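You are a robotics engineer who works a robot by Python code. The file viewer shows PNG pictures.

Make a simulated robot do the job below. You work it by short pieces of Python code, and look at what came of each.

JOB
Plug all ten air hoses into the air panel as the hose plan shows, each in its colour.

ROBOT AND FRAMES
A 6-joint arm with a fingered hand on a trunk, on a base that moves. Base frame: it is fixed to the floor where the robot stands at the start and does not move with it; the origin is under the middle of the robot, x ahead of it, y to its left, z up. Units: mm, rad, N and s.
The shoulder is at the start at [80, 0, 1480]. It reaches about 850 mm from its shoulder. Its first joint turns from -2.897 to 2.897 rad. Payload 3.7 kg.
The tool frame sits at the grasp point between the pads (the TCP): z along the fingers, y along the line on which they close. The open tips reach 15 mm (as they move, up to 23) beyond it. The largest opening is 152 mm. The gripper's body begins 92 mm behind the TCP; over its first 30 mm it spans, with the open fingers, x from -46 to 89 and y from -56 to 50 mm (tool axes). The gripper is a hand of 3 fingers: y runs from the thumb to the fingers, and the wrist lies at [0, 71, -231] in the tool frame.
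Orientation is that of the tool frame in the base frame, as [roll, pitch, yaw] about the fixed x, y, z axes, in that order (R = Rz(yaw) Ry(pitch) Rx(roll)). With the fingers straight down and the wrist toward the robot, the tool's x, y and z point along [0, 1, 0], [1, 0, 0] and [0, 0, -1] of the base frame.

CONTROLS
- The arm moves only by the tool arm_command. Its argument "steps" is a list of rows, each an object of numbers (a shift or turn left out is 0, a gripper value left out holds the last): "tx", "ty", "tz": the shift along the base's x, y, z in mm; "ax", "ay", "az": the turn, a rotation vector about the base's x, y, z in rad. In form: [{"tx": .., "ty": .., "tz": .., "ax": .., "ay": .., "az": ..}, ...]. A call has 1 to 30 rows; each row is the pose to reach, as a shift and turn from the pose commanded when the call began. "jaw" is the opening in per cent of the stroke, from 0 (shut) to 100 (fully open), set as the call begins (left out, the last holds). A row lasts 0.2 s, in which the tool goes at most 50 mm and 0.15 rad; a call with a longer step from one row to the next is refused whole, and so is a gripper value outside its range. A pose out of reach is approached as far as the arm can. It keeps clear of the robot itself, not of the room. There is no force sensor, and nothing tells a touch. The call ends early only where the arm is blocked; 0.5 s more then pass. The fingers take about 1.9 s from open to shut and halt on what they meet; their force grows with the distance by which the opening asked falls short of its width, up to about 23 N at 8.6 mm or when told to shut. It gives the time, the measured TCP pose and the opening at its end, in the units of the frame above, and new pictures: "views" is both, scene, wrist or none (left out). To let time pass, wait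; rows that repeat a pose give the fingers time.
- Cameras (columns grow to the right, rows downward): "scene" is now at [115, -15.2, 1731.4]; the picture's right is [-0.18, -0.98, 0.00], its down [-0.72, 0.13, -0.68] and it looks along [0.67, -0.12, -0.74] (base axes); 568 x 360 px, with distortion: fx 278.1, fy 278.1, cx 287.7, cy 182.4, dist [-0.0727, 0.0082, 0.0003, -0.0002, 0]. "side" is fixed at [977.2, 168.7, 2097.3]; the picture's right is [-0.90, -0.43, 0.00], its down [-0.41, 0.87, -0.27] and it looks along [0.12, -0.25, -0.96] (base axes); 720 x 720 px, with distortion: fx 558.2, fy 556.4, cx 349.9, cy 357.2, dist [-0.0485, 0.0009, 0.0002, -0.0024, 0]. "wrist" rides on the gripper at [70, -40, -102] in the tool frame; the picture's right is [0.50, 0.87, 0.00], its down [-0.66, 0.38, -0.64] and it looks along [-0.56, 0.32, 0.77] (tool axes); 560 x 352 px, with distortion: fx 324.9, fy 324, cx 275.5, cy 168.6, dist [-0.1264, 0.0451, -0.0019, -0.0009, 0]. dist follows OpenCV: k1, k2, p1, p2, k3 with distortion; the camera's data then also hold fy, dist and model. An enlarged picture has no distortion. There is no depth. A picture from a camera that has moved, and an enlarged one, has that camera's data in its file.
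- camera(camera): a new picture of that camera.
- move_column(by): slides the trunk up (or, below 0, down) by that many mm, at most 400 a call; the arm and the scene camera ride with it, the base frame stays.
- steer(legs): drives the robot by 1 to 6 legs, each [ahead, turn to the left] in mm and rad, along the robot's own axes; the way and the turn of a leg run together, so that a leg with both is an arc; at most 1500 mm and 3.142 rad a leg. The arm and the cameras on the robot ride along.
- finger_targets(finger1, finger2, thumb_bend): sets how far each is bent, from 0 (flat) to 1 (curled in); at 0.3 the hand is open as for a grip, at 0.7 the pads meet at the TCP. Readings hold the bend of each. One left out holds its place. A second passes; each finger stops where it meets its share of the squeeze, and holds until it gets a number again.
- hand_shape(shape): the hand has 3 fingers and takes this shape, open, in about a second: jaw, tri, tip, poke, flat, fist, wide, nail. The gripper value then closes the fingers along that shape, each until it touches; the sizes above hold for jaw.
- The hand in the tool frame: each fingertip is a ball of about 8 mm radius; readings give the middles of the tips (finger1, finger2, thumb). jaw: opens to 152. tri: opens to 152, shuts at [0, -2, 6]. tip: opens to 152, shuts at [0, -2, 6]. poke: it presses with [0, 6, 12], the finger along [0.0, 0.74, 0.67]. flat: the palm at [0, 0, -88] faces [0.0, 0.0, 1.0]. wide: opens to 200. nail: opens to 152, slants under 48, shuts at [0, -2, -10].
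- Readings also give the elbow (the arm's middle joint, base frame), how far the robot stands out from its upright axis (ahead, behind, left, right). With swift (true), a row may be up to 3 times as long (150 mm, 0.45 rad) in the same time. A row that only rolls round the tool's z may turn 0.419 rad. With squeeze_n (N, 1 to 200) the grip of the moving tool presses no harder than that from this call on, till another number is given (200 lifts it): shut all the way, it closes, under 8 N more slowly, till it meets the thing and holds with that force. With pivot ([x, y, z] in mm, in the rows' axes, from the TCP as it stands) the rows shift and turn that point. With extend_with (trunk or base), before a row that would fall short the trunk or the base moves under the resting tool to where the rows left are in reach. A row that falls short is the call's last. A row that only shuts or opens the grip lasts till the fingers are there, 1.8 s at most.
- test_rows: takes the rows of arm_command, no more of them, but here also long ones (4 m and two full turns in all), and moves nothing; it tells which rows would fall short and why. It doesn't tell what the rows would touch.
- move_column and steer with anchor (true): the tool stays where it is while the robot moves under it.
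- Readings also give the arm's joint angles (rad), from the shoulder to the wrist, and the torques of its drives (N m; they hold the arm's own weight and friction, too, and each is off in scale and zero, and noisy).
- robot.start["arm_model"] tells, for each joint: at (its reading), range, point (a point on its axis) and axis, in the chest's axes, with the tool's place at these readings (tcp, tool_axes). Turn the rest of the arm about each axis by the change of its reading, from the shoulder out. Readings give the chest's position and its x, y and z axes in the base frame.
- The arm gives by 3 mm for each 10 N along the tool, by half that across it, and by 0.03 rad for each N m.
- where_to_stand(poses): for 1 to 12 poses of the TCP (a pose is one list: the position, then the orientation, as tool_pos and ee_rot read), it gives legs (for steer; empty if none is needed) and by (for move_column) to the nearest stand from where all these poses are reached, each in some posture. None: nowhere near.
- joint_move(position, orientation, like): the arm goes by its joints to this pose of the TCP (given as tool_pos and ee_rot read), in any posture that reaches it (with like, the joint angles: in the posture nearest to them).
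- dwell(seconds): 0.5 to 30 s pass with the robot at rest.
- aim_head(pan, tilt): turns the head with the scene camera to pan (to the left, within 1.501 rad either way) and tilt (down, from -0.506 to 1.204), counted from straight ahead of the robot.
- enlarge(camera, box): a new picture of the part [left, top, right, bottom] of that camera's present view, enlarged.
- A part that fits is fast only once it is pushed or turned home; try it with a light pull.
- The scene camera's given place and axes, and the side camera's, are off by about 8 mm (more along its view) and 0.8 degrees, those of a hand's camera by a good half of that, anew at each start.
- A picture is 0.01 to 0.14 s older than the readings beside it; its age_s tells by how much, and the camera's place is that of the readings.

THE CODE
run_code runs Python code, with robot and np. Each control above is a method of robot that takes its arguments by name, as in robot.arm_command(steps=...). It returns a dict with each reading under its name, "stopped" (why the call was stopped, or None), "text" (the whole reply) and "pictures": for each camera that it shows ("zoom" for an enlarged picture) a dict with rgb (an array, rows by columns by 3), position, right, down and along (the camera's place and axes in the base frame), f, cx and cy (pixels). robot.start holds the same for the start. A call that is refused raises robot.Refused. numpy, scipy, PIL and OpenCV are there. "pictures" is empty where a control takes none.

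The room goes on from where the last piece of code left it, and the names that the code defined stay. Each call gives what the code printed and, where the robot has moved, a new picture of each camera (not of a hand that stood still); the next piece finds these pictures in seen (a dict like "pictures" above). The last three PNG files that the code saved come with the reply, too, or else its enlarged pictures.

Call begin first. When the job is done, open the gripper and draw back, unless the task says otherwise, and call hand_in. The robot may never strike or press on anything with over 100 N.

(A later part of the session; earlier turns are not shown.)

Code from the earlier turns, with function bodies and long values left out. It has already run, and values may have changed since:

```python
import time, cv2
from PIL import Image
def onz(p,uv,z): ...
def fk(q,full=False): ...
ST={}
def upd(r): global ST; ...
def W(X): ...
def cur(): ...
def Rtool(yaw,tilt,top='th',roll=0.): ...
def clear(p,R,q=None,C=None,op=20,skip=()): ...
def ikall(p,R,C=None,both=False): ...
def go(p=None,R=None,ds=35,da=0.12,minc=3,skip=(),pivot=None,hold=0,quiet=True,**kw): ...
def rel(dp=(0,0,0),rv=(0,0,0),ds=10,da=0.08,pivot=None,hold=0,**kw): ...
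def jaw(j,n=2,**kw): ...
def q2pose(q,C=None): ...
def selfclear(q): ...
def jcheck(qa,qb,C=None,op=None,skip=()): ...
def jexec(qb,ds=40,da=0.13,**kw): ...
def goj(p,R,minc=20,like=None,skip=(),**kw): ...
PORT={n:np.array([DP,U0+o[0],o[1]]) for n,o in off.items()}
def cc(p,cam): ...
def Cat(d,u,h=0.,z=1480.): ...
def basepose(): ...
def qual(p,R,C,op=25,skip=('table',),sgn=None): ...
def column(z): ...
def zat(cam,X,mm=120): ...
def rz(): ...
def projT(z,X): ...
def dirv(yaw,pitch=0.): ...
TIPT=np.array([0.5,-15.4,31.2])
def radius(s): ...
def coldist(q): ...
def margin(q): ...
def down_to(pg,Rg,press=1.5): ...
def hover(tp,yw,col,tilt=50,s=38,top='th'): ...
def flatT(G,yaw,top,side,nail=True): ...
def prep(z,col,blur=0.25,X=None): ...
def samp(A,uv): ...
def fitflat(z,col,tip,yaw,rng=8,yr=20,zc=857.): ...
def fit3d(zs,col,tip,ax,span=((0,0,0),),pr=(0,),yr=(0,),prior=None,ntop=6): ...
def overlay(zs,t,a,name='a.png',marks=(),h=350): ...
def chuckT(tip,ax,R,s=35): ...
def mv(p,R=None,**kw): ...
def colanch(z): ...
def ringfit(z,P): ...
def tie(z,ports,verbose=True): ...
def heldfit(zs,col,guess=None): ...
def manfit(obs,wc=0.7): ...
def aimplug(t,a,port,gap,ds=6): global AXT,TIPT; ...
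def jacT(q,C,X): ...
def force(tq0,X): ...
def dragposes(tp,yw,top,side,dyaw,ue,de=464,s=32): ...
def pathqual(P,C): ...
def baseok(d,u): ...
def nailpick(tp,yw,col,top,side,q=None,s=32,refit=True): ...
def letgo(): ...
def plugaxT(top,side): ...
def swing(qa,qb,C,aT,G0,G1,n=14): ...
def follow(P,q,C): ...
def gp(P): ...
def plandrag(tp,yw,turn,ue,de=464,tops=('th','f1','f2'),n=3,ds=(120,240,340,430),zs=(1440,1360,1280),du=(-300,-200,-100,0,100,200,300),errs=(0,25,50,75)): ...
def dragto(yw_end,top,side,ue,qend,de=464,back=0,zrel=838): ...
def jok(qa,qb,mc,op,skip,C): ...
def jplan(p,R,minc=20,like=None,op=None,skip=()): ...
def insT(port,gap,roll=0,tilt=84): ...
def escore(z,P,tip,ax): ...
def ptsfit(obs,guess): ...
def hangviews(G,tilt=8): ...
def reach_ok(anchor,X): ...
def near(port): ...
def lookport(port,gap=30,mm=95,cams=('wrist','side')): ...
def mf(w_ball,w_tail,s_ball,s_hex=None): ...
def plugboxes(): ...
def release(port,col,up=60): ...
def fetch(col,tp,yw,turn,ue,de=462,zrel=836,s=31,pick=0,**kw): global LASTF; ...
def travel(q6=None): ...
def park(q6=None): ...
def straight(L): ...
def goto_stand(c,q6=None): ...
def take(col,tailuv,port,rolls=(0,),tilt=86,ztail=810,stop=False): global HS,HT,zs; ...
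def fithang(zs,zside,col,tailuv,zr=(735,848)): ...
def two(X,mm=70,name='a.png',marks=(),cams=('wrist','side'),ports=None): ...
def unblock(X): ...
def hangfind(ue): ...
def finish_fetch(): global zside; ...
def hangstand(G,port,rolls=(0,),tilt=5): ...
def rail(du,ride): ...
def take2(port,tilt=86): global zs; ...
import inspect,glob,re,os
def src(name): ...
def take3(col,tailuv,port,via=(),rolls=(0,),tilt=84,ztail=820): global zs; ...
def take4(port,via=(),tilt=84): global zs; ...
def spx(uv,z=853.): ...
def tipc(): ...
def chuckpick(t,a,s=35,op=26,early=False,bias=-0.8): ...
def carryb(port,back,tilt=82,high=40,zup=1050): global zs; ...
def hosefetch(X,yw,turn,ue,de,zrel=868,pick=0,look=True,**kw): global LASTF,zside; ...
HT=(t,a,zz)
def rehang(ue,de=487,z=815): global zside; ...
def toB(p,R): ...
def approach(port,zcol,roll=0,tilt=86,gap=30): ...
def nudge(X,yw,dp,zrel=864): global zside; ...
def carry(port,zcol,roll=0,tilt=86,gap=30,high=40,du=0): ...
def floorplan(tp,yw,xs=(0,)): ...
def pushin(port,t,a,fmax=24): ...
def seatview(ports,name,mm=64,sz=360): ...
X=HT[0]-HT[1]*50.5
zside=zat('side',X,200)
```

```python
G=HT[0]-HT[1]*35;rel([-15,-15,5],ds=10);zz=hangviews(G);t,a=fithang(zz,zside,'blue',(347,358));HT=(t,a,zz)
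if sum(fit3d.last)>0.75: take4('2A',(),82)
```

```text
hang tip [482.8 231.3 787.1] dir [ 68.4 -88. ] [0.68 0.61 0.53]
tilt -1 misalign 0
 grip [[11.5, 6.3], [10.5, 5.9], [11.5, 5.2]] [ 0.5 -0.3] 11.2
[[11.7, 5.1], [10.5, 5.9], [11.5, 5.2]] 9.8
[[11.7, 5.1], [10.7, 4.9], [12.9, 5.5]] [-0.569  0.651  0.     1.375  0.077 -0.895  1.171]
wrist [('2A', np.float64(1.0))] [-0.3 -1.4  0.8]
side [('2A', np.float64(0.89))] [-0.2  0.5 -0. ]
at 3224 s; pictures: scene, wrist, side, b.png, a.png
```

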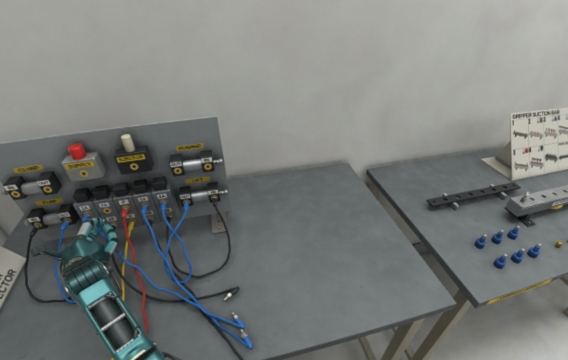

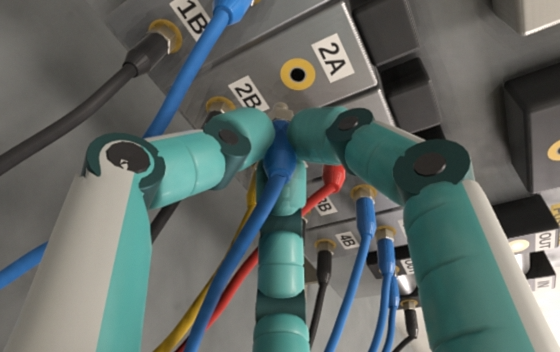

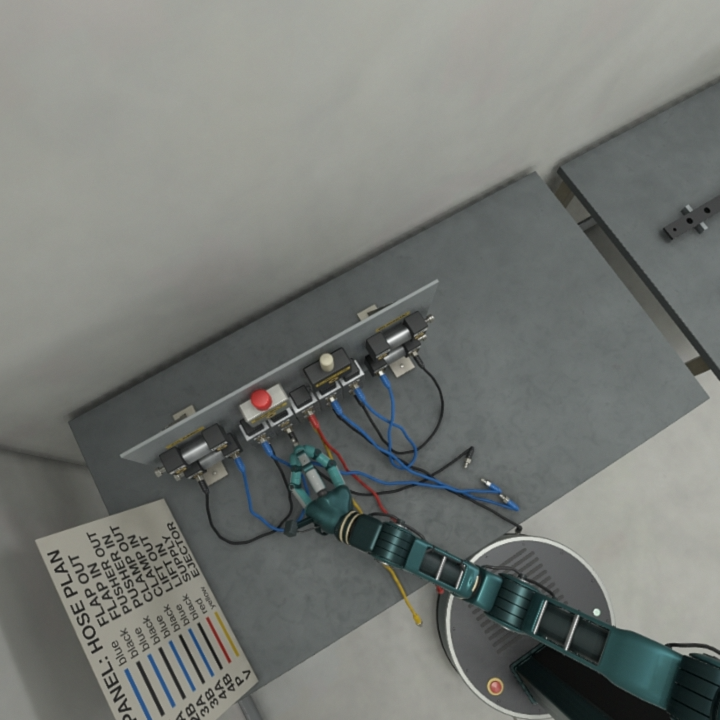

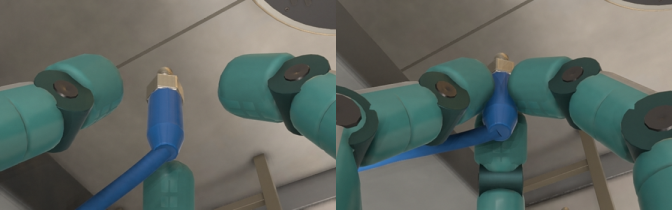

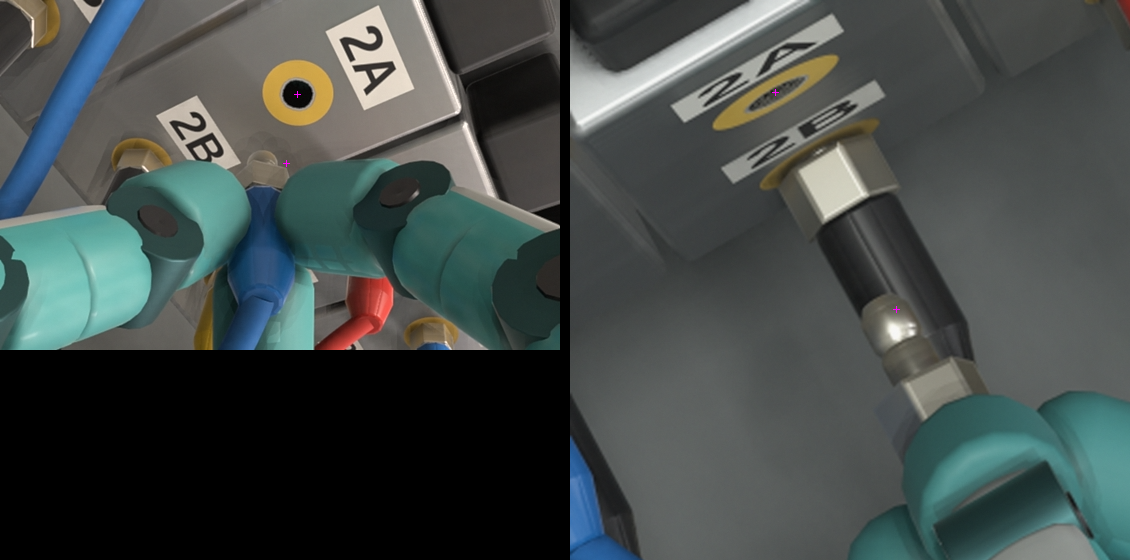

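```python
t,a=mf((263,163),(261,303),(890,321),(920,378)); ok=pushin('2A',t,a)
print(ok,rz())
if ok:
    release('2A','blue'); park(0); unblock(np.array([620,450,857.]))
    z=robot.enlarge(camera='side',box=[280,390,540,650]);Image.fromarray(z['pictures']['zoom']['rgb']).save('b.png')
```

```text
tip [ 913.6  712.7 1002.4] dir [ 1.7 -5.9] s 36.7 off [-0.   0.4 -0.2] rel tool 2.8 res [ 0.   0.2 -0.6 -0.5 -0.  -0.1  0.5  0.5]
push [(0.4, -3), (3.1, -3), (3.8, -2), (4.3, 4), (7.8, 2), (7.9, 4), (9.9, 11), (10.2, 7), (11.2, 18), (11.7, 18), (12.0, 25), (16.0, 22), (16.2, 26)] lat [0.6 0.3] [4.3 0.9]
pull [(14.9, 10), (14.6, 5), (13.4, 0), (13.1, -3), (13.6, -14)]
again [(14.4, -6), (14.7, 9), (14.0, 9), (14.3, 12), (15.1, 19), (14.6, 5)]
True [[11.4, 4.5], [10.7, 4.9], [12.9, 4.0]]
at 3254 s; pictures: scene, wrist, side, c.png, b.png
```

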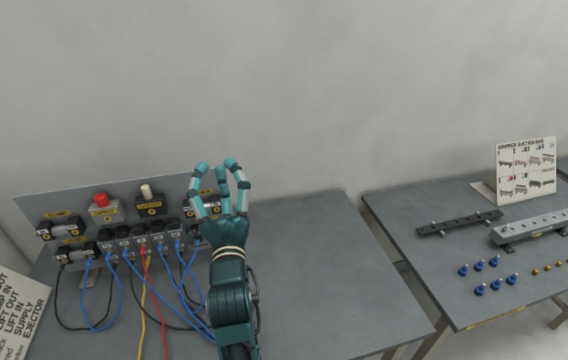

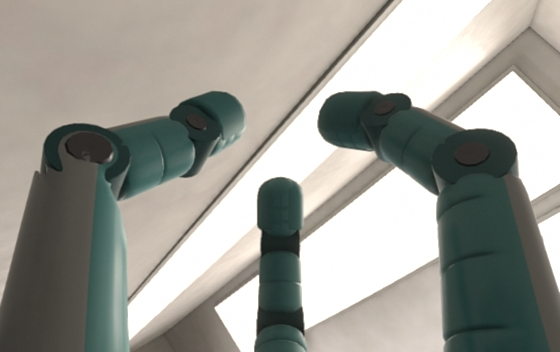

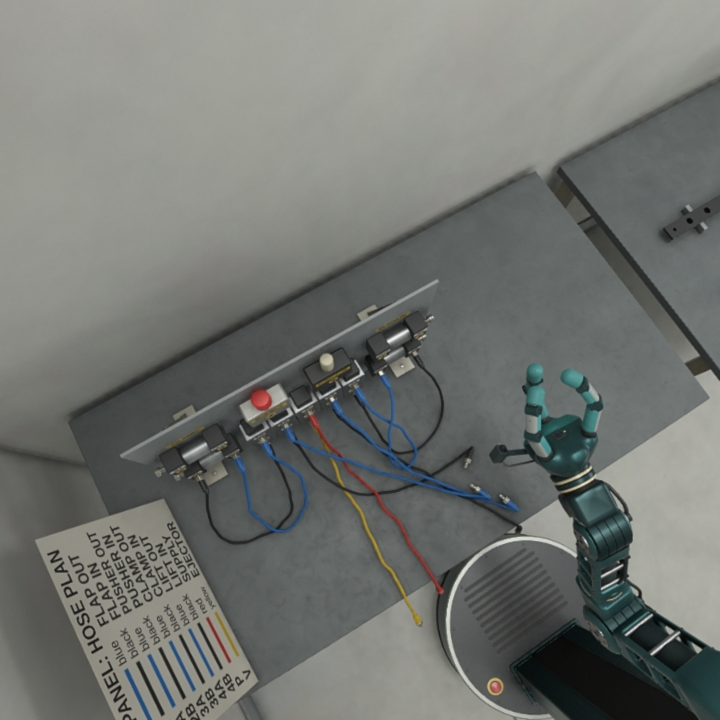

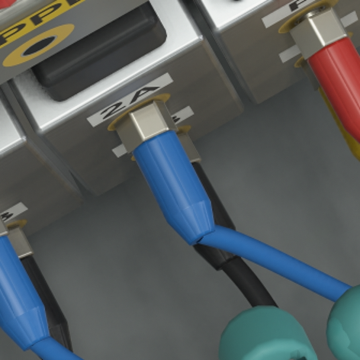

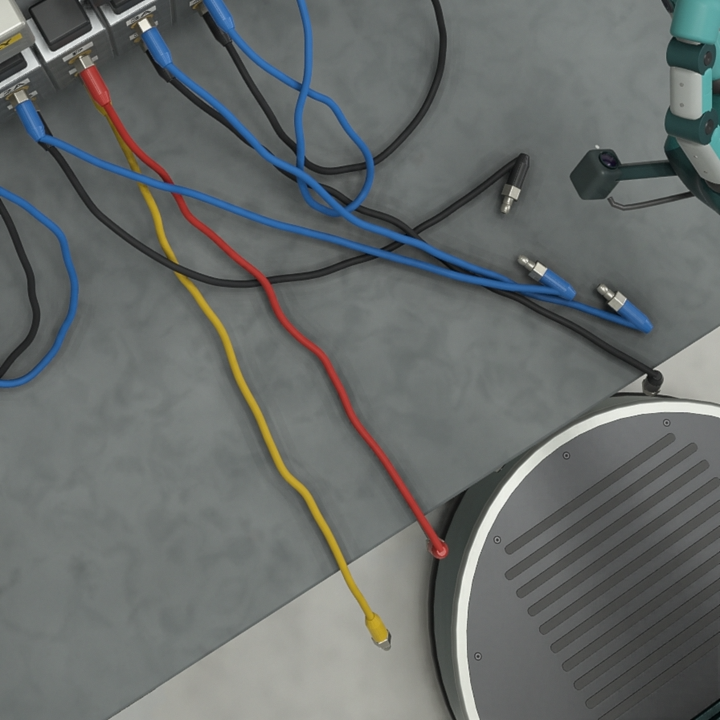

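```python
zb=cc(z['pictures']['zoom'],'side')
q=np.array(ST['joint angles']);q2=q.copy();q2[0]=0.8
if jcheck(q,q2)[0]>30:jexec(q2)
zc_=zat('scene',np.array([740,560,900.]),520);im=zc_['rgb'].copy()
for uv in [(280,221),(330,235),(430,265)]:
    for zz_ in range(855,1000,15):
        X=W(onz(zb,uv,zz_));p=projT(zc_,X[None])[0];cv2.circle(im,(int(round(p[0])),int(round(p[1]))),2 if (zz_-855)%45 else 3,(255,0,255),-1)
Image.fromarray(cv2.resize(im,None,fx=1.8,fy=1.8,interpolation=cv2.INTER_CUBIC)).save('a.png')
print([np.round(W(onz(zb,(280,221),zz_))) for zz_ in (855,900,945)])
```

```text
[array([775., 582., 855.]), array([773., 585., 900.]), array([772., 589., 945.])]
at 3256 s; pictures: scene, wrist, side, a.png
```

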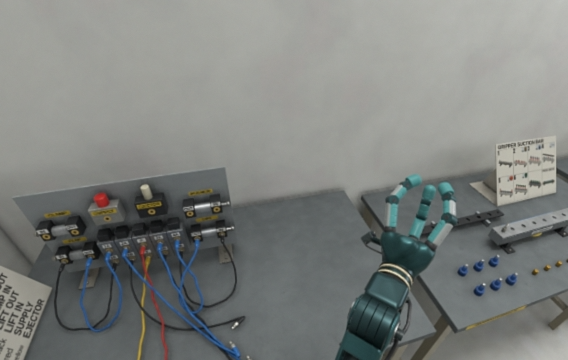

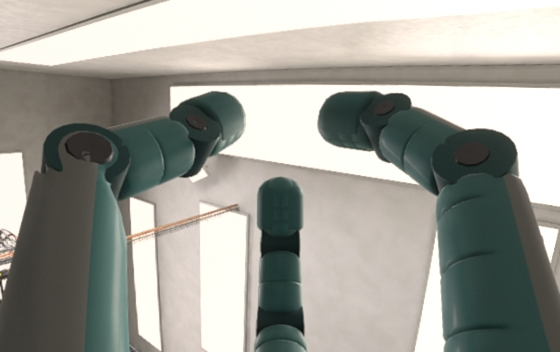

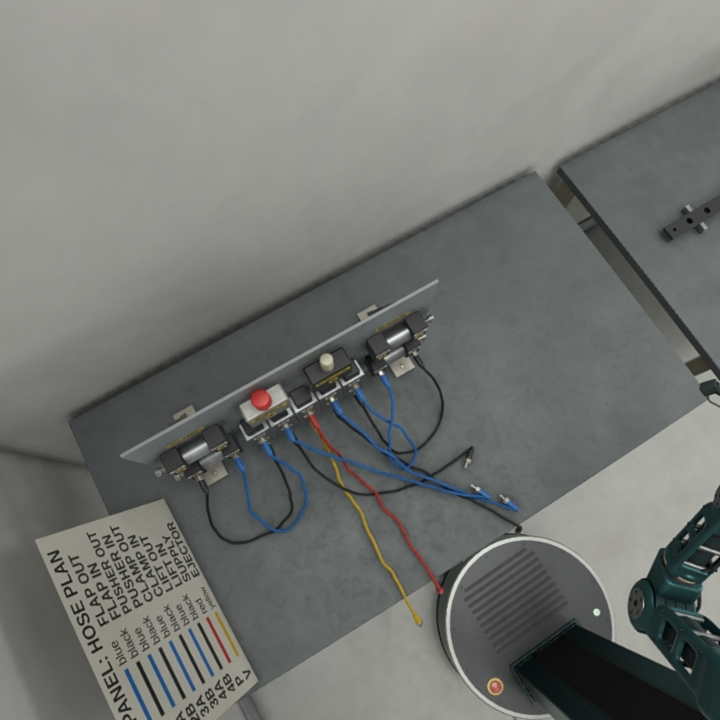

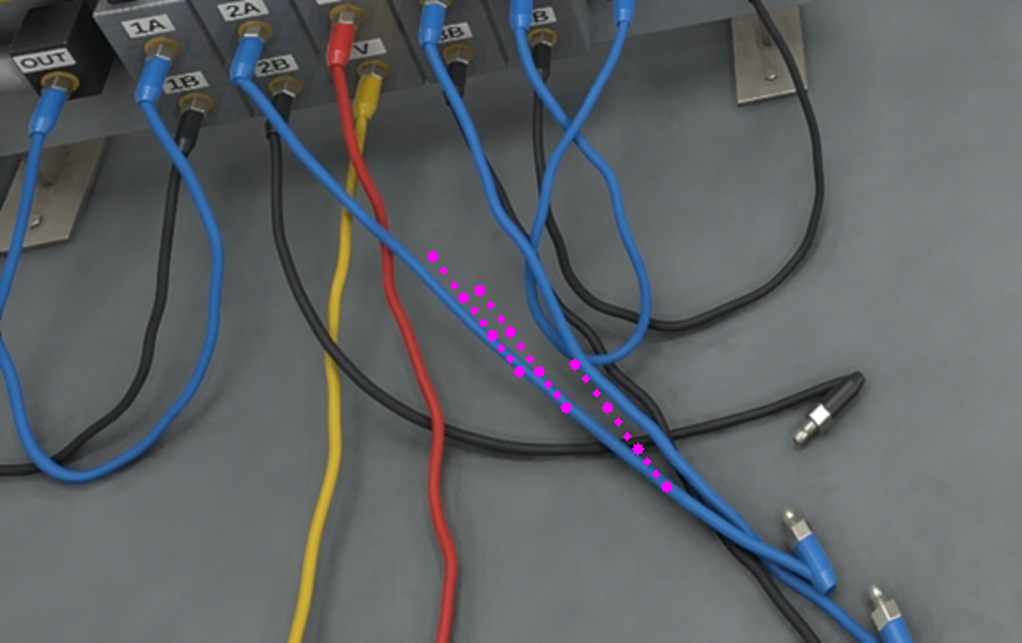

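```python
code='''
def pathplan(wp,tops=('th','f1','f2'),sides=(1,-1),ds=(130,190,250,310),du=(-250,-150,-50,50,150,250),zs=(1440,1380,1320),n=3):
    """wp: list of (G,yaw)"""
    b,h0=basepose();um=np.mean([w[0][1] for w in wp]);out=[]
    cand=[(b[0],b[1],np.degrees(h0),z) for z in zs]+[(d,min(um+x,850),0,z) for d in ds for x in du for z in zs]
    for top in tops:
        for side in sides:
            P=[flatT(np.array(wp[0][0],float)+[0,0,60],wp[0][1],top,side)]
            for (g0,y0),(g1,y1) in zip(wp[:-1],wp[1:]):
                k=max(1,int(abs(y1-y0)/25),int(np.linalg.norm(np.subtract(g1,g0))/90))
                P+=[flatT(np.array(g0,float)*(1-t)+np.array(g1,float)*t,y0*(1-t)+y1*t,top,side) for t in np.arange(k)/k]
            P+=[flatT(np.array(wp[-1][0],float)+[0,0,z],wp[-1][1],top,side) for z in (0,70)]
            if min(clear(*p,op=33,skip=('table',))[0] for p in P)<8:continue
            for c in cand:
                if not baseok(c[0],c[1]):continue
                C=Cat(*c);m0,q0=qual(*P[1],C)
                if m0<0.08:continue
                m,qe=follow(P[2:],q0,C)
                if m<0.05 or selfclear(qe)<15:continue
                m=min(m,m0,follow(P[:1],q0,C)[0])
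                if m>0.05:out.append((min(m,0.25)+(0.08 if c[0]==b[0] else 0),round(float(m),2),top,side,tuple(round(x) for x in c),q0))
    out.sort(key=lambda x:-x[0])
    for o in out[:n]:print(o[1:5])
    return out
def runpath(wp,top,side,ds=12):
    for g,y in wp:go(*flatT(np.array(g,float),y,top,side),ds=ds,da=0.09,skip=('table',))
def endrelease(ue=None):
    global zside
    letgo();upd(robot.hand_shape(shape='jaw'));jaw(24,n=2);park(-1.5)
    if ue is not None:zside=hangfind(ue)
'''
open('lib34.py','w').write(code);exec(code)
wp=[((773,585,858.8),-136),((765,595,900),-136),((700,690,945),-155),((590,762,935),-178),((530,768,885),-180),((524,768,872),-180)]
pp=pathplan(wp);_,m,top,side,c,q0=pp[0]
goto_stand(c,float(np.clip(q0[6],-2.2,2.2)))
nailpick(np.array([773,585,857.])+dirv(-136)*32,-136,'blue',top,side,q0,s=32,refit=False)
```

```text
(0.19, 'th', 1, (250, 850, 0, 1440))
(0.17, 'th', 1, (250, 845, 0, 1440))
Traceback (most recent call last):
  File "code213", line 35, in <module>
    goto_stand(c,float(np.clip(q0[6],-2.2,2.2)))
    ~~~~~~~~~~^^^^^^^^^^^^^^^^^^^^^^^^^^^^^^^^^^
RuntimeError: no joint plan [array([-1.291,  0.353,  0.   ,  2.318,  0.698, -1.661,  1.397])]
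at 3258 s; pictures: scene, wrist, side
```

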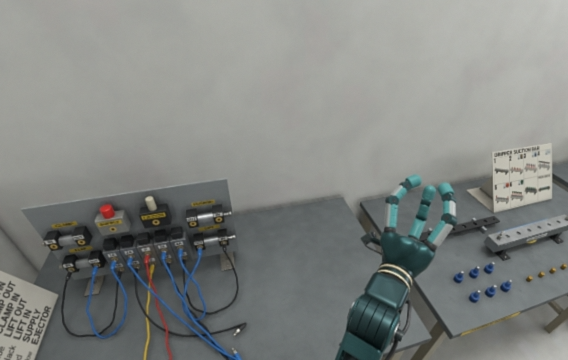

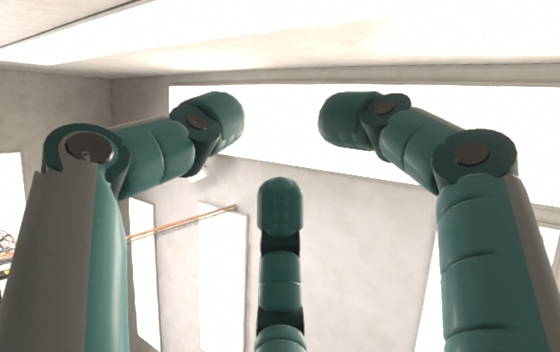

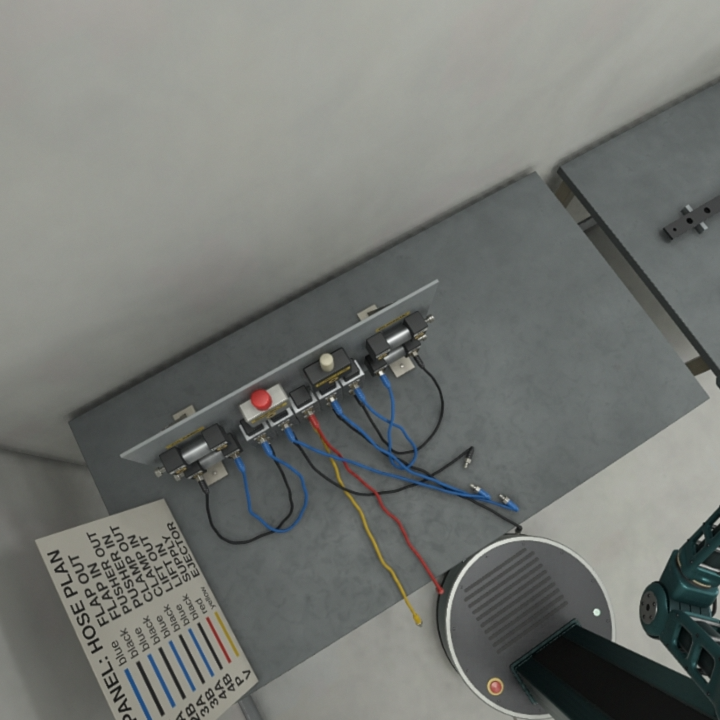

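```python
code='''
def travel(q6=None):
    qc=np.array(ST['joint angles']);q6=qc[6] if q6 is None else q6
    q=np.array([0,0.2,0,2.35,np.clip(qc[4],-0.5,0.5),-0.9+0.22*min(abs(q6),2.2),q6])
    if np.abs(q-qc).max()<=0.03:return
    try:goj(*q2pose(q),like=q)
    except RuntimeError as e:
        if 'no joint plan' not in str(e):raise
        q[4]=np.clip(q[4],-0.15,0.15);q[6]=np.clip(q6,-1.5,1.5);q[5]=-0.9+0.22*abs(q[6]);goj(*q2pose(q),like=q)
'''
open('lib35.py','w').write(code);exec(code)
print(ST['joint angles'],q0)
goto_stand(c,float(np.clip(q0[6],-2.2,2.2)))
nailpick(np.array([773,585,857.])+dirv(-136)*32,-136,'blue',top,side,q0,s=32,refit=False)
```

```text
[0.813, 0.192, 0.0, 2.34, -0.12, -0.887, -0.003] [ 0.495  0.491  0.     0.921 -0.287 -0.757 -2.692]
Traceback (most recent call last):
  File "code214", line 13, in <module>
    goto_stand(c,float(np.clip(q0[6],-2.2,2.2)))
    ~~~~~~~~~~^^^^^^^^^^^^^^^^^^^^^^^^^^^^^^^^^^
RuntimeError: no joint plan [array([-1.291,  0.353,  0.   ,  2.317,  0.698, -1.815,  2.096])]
at 3258 s; pictures: none, as the robot has not moved
```

```python
code='''
def travel(q6=None):
    qc=np.array(ST['joint angles']);q6=qc[6] if q6 is None else q6
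    q=np.array([0,0.2,0,2.35,np.clip(qc[4],-0.5,0.5),-0.9+0.22*min(abs(q6),2.2),q6])
    if np.abs(q-qc).max()<=0.03:return
    try:goj(*q2pose(q),like=q)
    except RuntimeError as e:
        if 'no joint plan' not in str(e):raise
        q[4]=0.3*(1 if q6<0 else -1);c=jcheck(qc,q);print('travel direct',c)
        if c[0]<30:raise
        jexec(q)
'''
open('lib35.py','w').write(code);exec(code)
goto_stand(c,float(np.clip(q0[6],-2.2,2.2)));print(ST['joint angles'])
nailpick(np.array([773,585,857.])+dirv(-136)*32,-136,'blue',top,side,q0,s=32,refit=False)
```

```text
travel direct (263.2, 'table', 43)
!! None ['out of reach, approached as far as the arm can: row 19 (row 19: joint 3 at its end (1 is at the shoulder); short by 16.0 mm and 0.087 rad)']
Traceback (most recent call last):
  File "code215", line 14, in <module>
    goto_stand(c,float(np.clip(q0[6],-2.2,2.2)));print(ST['joint angles'])
    ~~~~~~~~~~^^^^^^^^^^^^^^^^^^^^^^^^^^^^^^^^^^
RuntimeError: stopped
at 3262 s; pictures: scene, wrist, side
```

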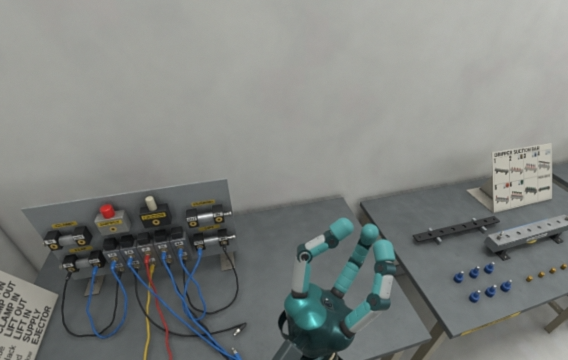

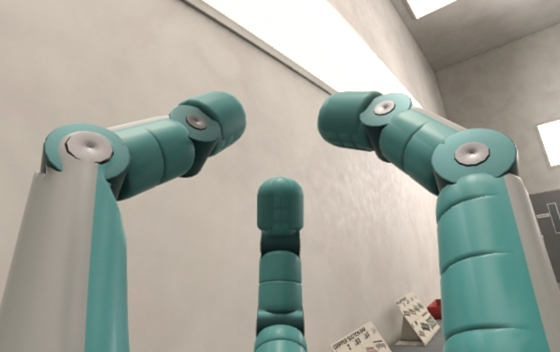

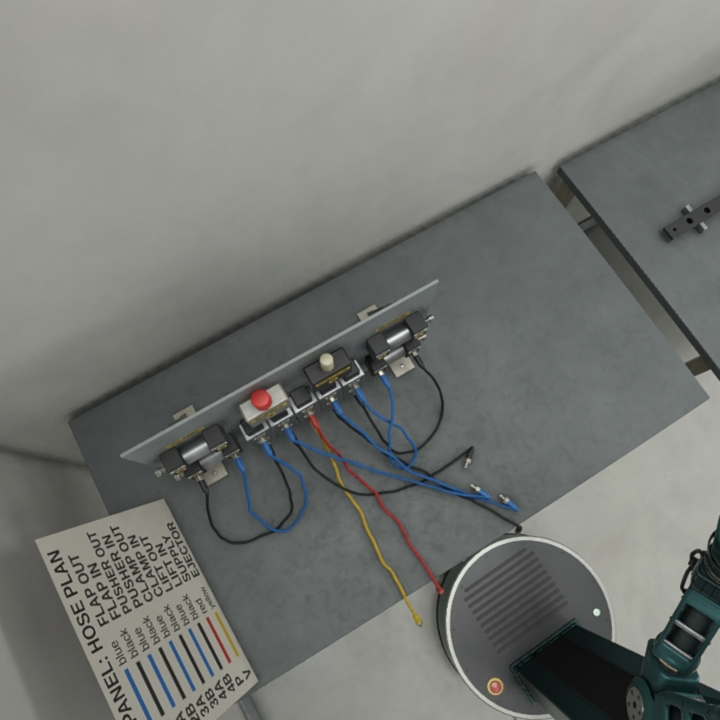

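```python
print(ST['joint angles'],cur()[0]);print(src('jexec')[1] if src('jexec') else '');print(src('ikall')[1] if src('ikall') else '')
print([ (j['range']) for j in robot.start['arm_model']['joints']] if 'joints' in robot.start['arm_model'] else robot.start['arm_model'].keys())
for q6 in (0,-0.7,-1.5,-2.2):
  for q4 in (-0.12,0,0.3):
    q=np.array([0,0.2,0,2.35,q4,-0.9+0.22*abs(q6),q6]);print(q6,q4,[np.round(x,2) for x in ikall(*q2pose(q))])
```

```text
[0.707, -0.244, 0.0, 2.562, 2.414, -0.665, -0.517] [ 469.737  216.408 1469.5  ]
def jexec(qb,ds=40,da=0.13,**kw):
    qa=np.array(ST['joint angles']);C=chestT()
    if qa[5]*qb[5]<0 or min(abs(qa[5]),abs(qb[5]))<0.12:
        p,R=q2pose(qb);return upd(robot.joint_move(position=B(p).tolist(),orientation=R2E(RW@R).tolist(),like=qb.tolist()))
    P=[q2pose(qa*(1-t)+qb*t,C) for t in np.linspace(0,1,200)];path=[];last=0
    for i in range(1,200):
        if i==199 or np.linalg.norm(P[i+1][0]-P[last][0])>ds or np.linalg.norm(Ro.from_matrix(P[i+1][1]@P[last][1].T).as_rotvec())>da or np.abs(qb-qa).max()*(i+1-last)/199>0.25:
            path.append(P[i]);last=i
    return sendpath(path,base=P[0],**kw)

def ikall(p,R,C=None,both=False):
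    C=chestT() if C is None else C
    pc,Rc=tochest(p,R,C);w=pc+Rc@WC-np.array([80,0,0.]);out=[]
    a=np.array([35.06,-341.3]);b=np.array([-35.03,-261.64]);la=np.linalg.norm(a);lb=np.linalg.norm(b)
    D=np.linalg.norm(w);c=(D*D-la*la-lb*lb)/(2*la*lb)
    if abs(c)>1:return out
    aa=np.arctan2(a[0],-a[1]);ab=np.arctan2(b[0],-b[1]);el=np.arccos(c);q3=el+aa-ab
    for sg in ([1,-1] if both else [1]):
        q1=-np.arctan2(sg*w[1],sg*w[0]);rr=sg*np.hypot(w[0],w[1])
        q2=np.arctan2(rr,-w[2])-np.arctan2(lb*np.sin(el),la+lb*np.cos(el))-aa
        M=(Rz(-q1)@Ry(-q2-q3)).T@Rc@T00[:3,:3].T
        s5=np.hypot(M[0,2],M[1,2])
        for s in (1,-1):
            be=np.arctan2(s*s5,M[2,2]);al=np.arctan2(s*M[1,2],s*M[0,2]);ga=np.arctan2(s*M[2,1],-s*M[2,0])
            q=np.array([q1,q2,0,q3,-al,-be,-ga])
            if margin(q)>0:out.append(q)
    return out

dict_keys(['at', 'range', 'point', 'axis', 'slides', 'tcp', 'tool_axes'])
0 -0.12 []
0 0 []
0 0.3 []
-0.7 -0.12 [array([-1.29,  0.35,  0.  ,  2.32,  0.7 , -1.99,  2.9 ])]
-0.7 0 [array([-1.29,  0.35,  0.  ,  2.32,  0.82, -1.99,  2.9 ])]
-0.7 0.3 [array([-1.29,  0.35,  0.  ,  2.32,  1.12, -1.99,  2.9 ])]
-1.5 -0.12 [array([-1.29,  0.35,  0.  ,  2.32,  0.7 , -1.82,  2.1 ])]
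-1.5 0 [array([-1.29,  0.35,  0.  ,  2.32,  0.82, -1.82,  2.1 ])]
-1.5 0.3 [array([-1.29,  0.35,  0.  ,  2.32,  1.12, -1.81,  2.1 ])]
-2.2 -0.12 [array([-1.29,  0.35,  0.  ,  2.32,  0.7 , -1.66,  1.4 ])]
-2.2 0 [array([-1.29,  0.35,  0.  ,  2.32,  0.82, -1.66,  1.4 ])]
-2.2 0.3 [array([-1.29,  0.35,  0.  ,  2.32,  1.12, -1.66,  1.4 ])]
at 3262 s; pictures: none, as the robot has not moved
```

```python
qstart=q0.copy()
q0=np.array(robot.start['arm_model']['at'],float)
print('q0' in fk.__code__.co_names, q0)
qq=np.array(ST['joint angles']);print(q2pose(qq)[0],cur()[0],np.abs(q2pose(qq)[1]-cur()[1]).max())
import types,dis,builtins
used=set()
def names(co):
    for i in dis.get_instructions(co):
        if i.opname=='LOAD_GLOBAL':used.add(i.argval)
    for k in co.co_consts:
        if isinstance(k,types.CodeType):names(k)
for k,v in list(globals().items()):
    if isinstance(v,types.FunctionType) and v.__globals__ is globals():names(v.__code__)
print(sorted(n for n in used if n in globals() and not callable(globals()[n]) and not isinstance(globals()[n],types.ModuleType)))
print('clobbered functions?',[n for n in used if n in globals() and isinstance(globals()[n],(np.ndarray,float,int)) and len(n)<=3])
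```

```text
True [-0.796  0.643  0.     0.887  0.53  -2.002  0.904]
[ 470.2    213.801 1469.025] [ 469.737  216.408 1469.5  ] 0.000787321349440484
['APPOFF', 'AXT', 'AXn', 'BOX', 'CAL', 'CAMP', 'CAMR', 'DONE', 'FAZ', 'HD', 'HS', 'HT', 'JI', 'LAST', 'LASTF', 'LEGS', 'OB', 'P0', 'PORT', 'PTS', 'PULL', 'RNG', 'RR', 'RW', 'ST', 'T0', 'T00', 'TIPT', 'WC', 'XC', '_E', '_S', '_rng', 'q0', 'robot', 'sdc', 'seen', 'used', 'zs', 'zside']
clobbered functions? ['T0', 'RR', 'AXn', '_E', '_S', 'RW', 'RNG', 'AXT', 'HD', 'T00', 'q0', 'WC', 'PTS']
at 3262 s; pictures: none, as the robot has not moved
```

```python
travel(-1.5);print(ST['joint angles'])
goto_stand(c,-2.2)
nailpick(np.array([773,585,857.])+dirv(-136)*32,-136,'blue',top,side,qstart,s=32,refit=False)
```

```text
[0.009, 0.201, 0.0, 2.349, 0.51, -0.578, -1.503]
base [ 203.  849. 1440.] -1.1
tips [863.  862.7 862.4] [[8.1, -7.7], [9.7, -7.2], [3.3, -8.6]]
at 3308 s; pictures: scene, wrist, side, a.png
```

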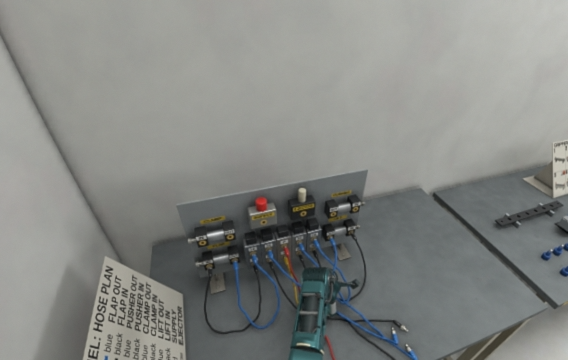

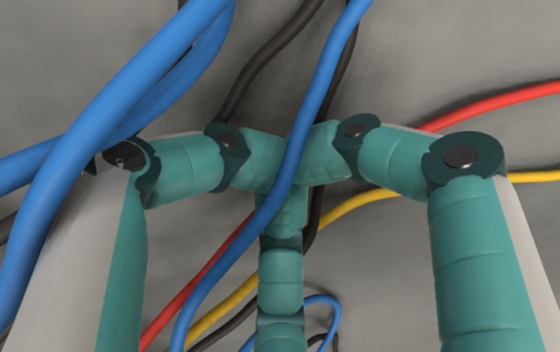

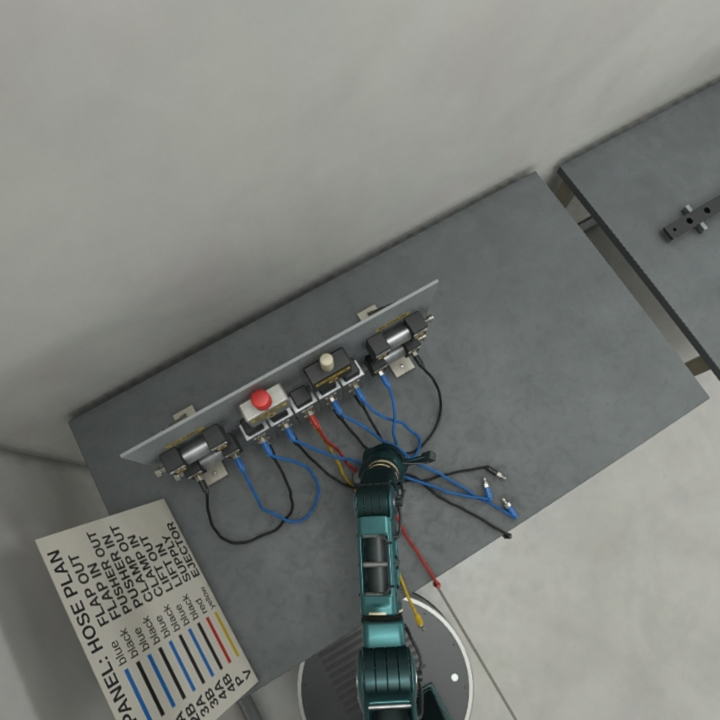

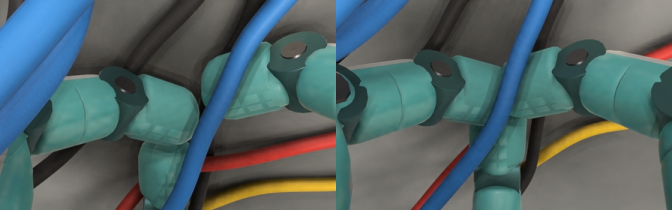

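```python
runpath(wp[1:4],top,side,ds=10);print(rz())
```

```text
[[8.1, -7.7], [9.7, -7.2], [3.3, -8.6]]
at 3316 s; pictures: scene, wrist, side
```

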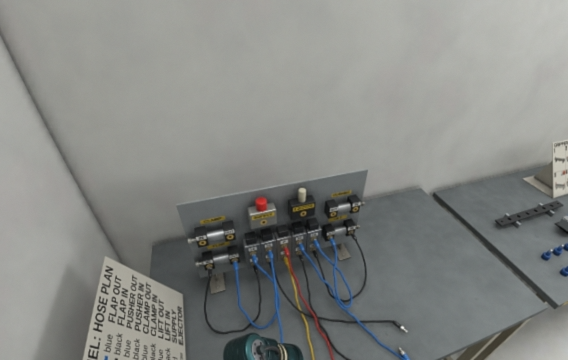

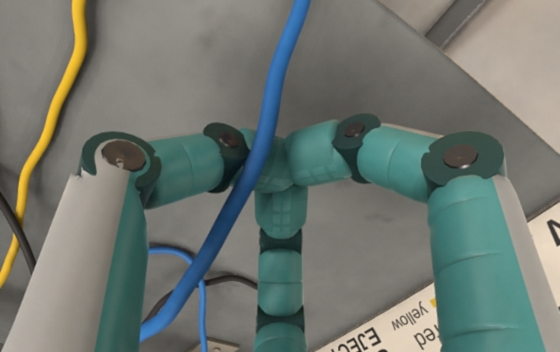

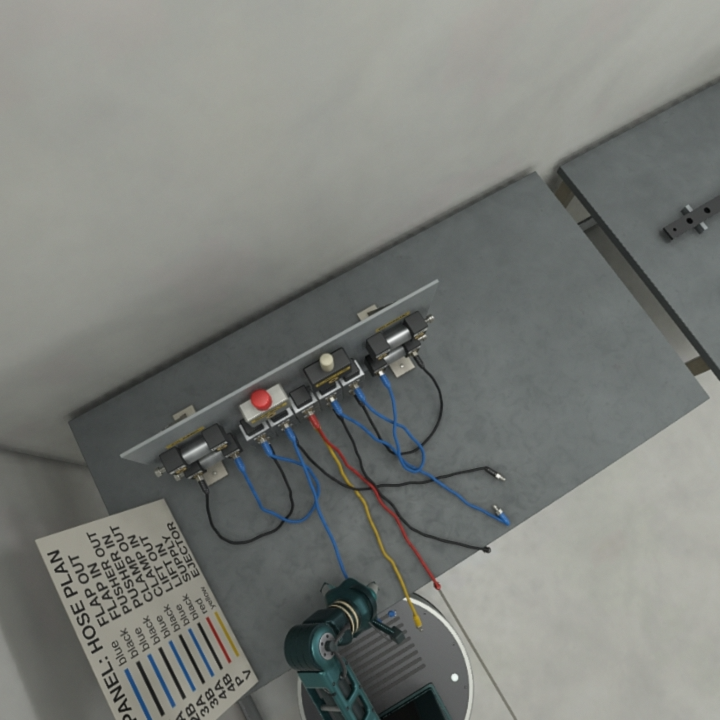

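```python
runpath([((560,772,895),-180),((548,774,872),-180)],top,side,ds=8);endrelease(760)
```

```text
at 3339 s; pictures: scene, wrist, side, c.png
```

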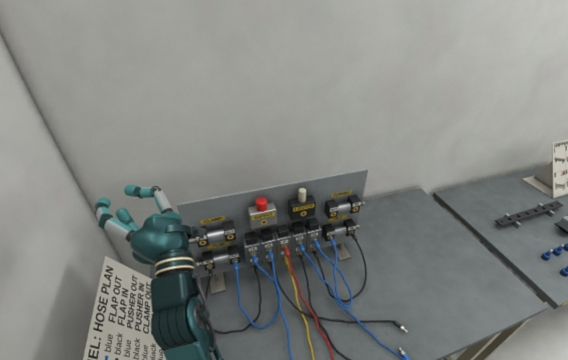

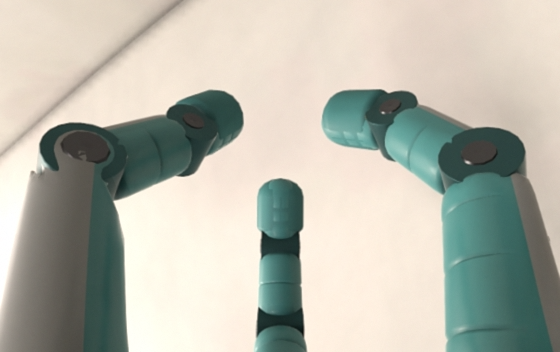

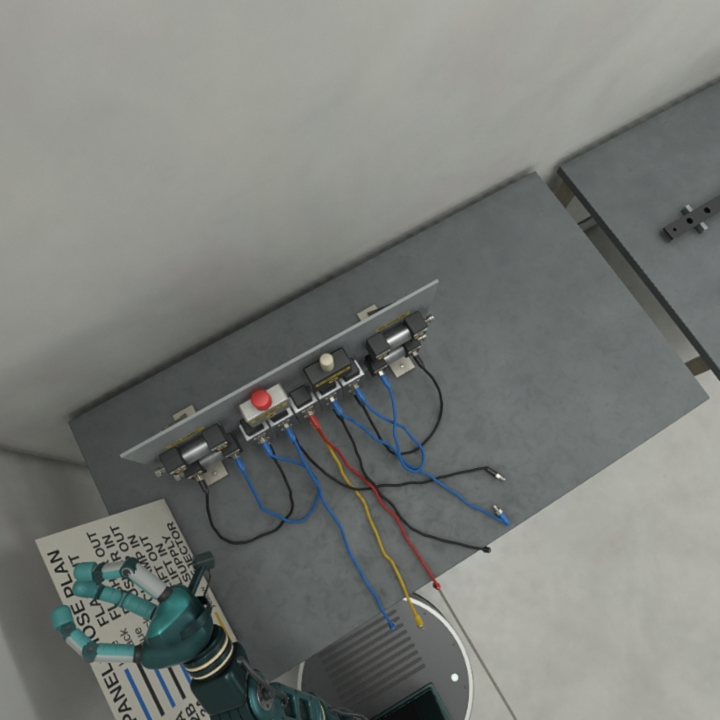

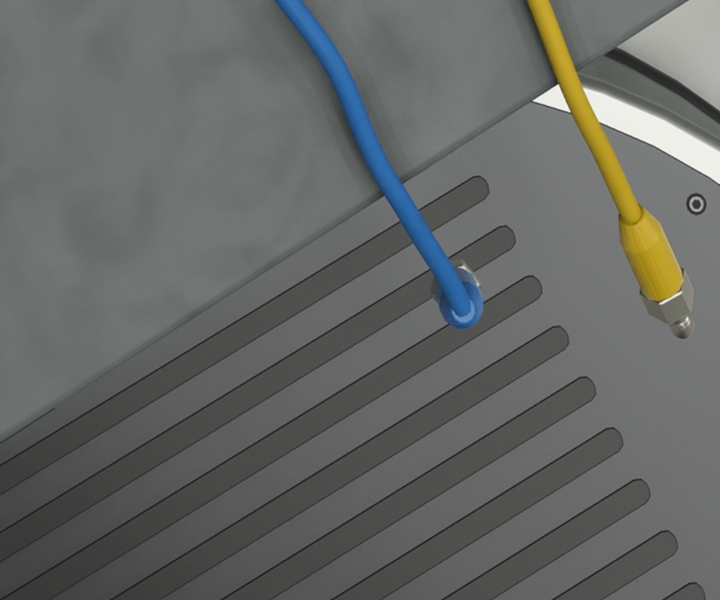

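```python
z=robot.enlarge(camera='side',box=[320,380,530,590]);zb=cc(z['pictures']['zoom'],'side')
zc_=zat('scene',np.array([760,520,900.]),420)
```

```text
at 3339 s; pictures: 2564_zoom.png, 2566_zoom.png
```

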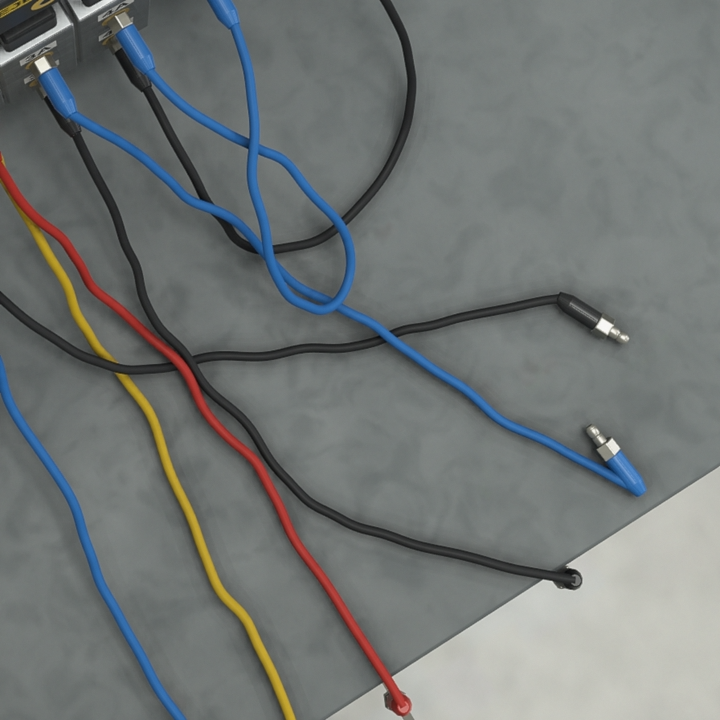

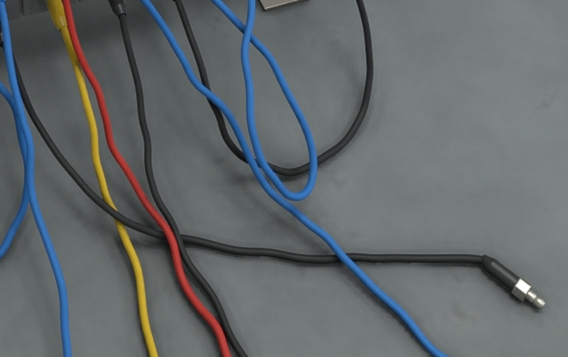

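```python
code='''
def around(port,above=True,op=21,tilt=84,roll=0,side=0):
    if ST['shape']!='jaw':upd(robot.hand_shape(shape='jaw'))
    jaw(op,n=2,squeeze_n=200)
    p,R=insT(port,-14,roll,tilt);sk=('pl_'+port,)
    if above:way=[p+[-120,side,90],p+[-50,side,48],p+[-22,side*.5,26],p+[-8,0,5],p]
    else:way=[p+[-170,side,70],p+[-120,side,14],p+[-60,side*.5,6],p+[-25,0,2],p]
    if cur()[1][0,2]>0.9 and cur()[0][0]>640 and np.linalg.norm(cur()[0]-way[0])<260:go(way[0],R,ds=20,skip=sk)
    else:goj(way[0],R,ds=25,da=0.11)
    for k,w in enumerate(way[1:]):go(w,R,ds=14 if k==0 else 6,skip=sk,minc=0,hold=int(k==3))
    return lookport(port,gap=0,mm=90)
def shove(port,fmax=19):
    global TIPT
    P=PORT[port];jaw(0,n=5,squeeze_n=200);c,r=tipc();print(port,'grip',rz(),np.round(c,1),round(r,1))
    if not 9.8<r<13.5:
        jaw(21,n=3);print('odd grip');return False
    p0,R0=cur();TIPT=R0.T@(P-p0);tq0=np.array(ST['joint torques']);log=[]
    for i in range(9):
        rel([2.5,0,0],hold=1);p1,R1=cur();F=force(tq0,p1+R1@TIPT);log.append((round(float(p1[0]-p0[0]),1),round(float(F[0]))))
        if F[0]>fmax and i>=3:break
    print(log);rel([-max(F[0]-5,0)*0.4,0,0],ds=3,hold=1);jaw(21,n=3);return True
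def away(above=True,side=0):
    if above:rel([-22,0,14],ds=7);rel([-40,side,40],ds=12);rel([-50,0,40],ds=15)
    else:rel([-40,0,3],ds=7);rel([-75,side,10],ds=10);rel([-50,0,60],ds=15)
'''
open('lib36.py','w').write(code);exec(code)
goto_stand((135,800,0,1400),0);goj(np.array([745,880,1240.]),Rtool(0,84,'f1'));column(1240)
zs=around('FLAP_IN')
```

```text
base [ 137.  802. 1441.] 0.2
wrist no ring
side [('CLAMP_IN', np.float64(0.58))] [-0.  -0.1 -0. ]
at 3368 s; pictures: scene, wrist, side, a.png
```

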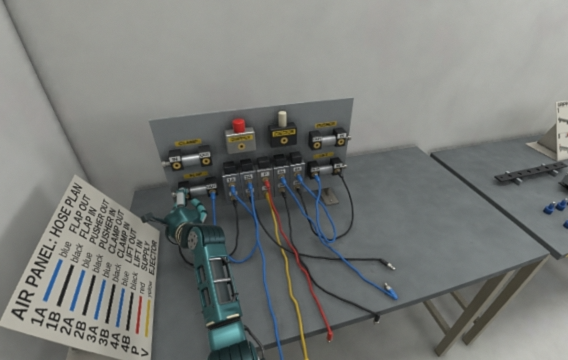

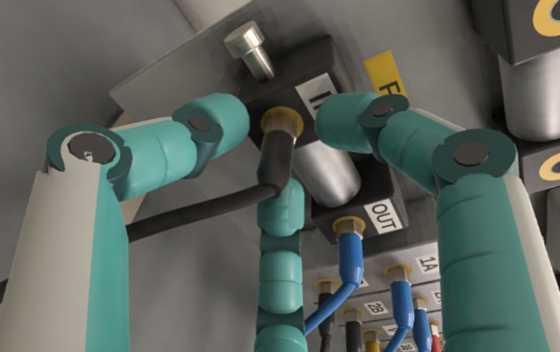

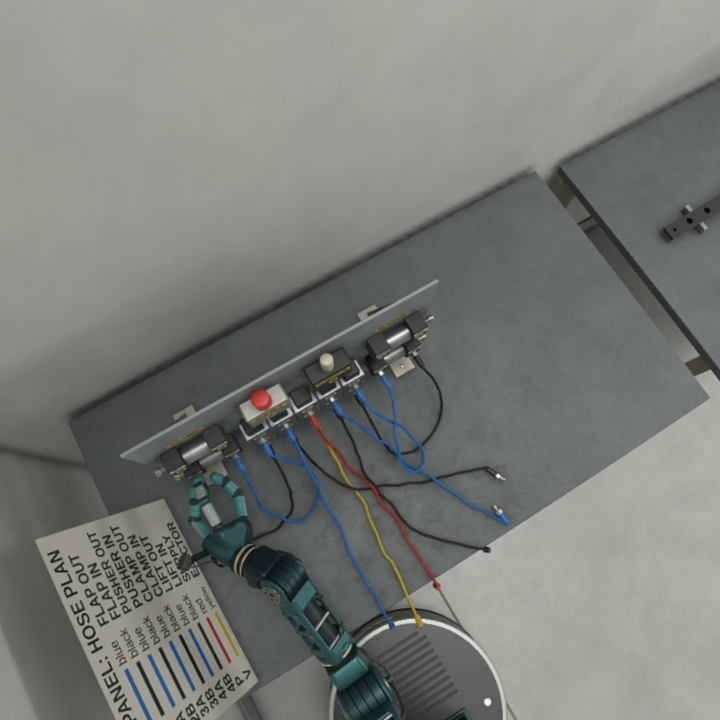

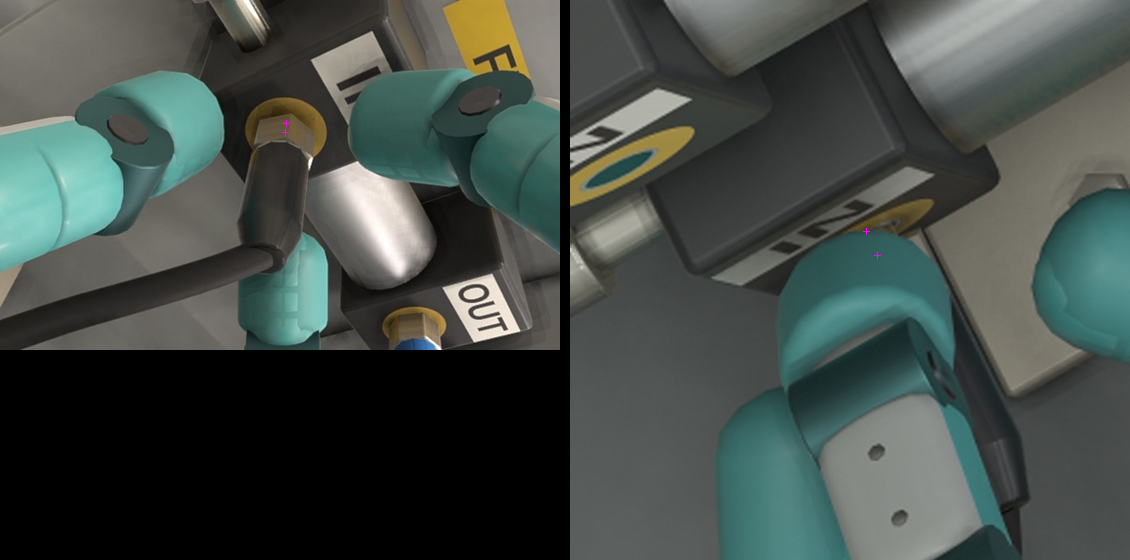

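```python
shove('FLAP_IN');away();seatview(['FLAP_IN','FLAP_OUT','1A'],'b.png')
```

```text
FLAP_IN grip [[9.8, 5.5], [11.3, 5.2], [14.1, 4.6]] [-1.  -2.2] 11.9
[(0.2, 3), (0.4, 4), (1.8, 12), (2.2, 17), (3.6, 15), (3.8, 14), (4.2, 23)]
at 3381 s; pictures: scene, wrist, side, b.png
```

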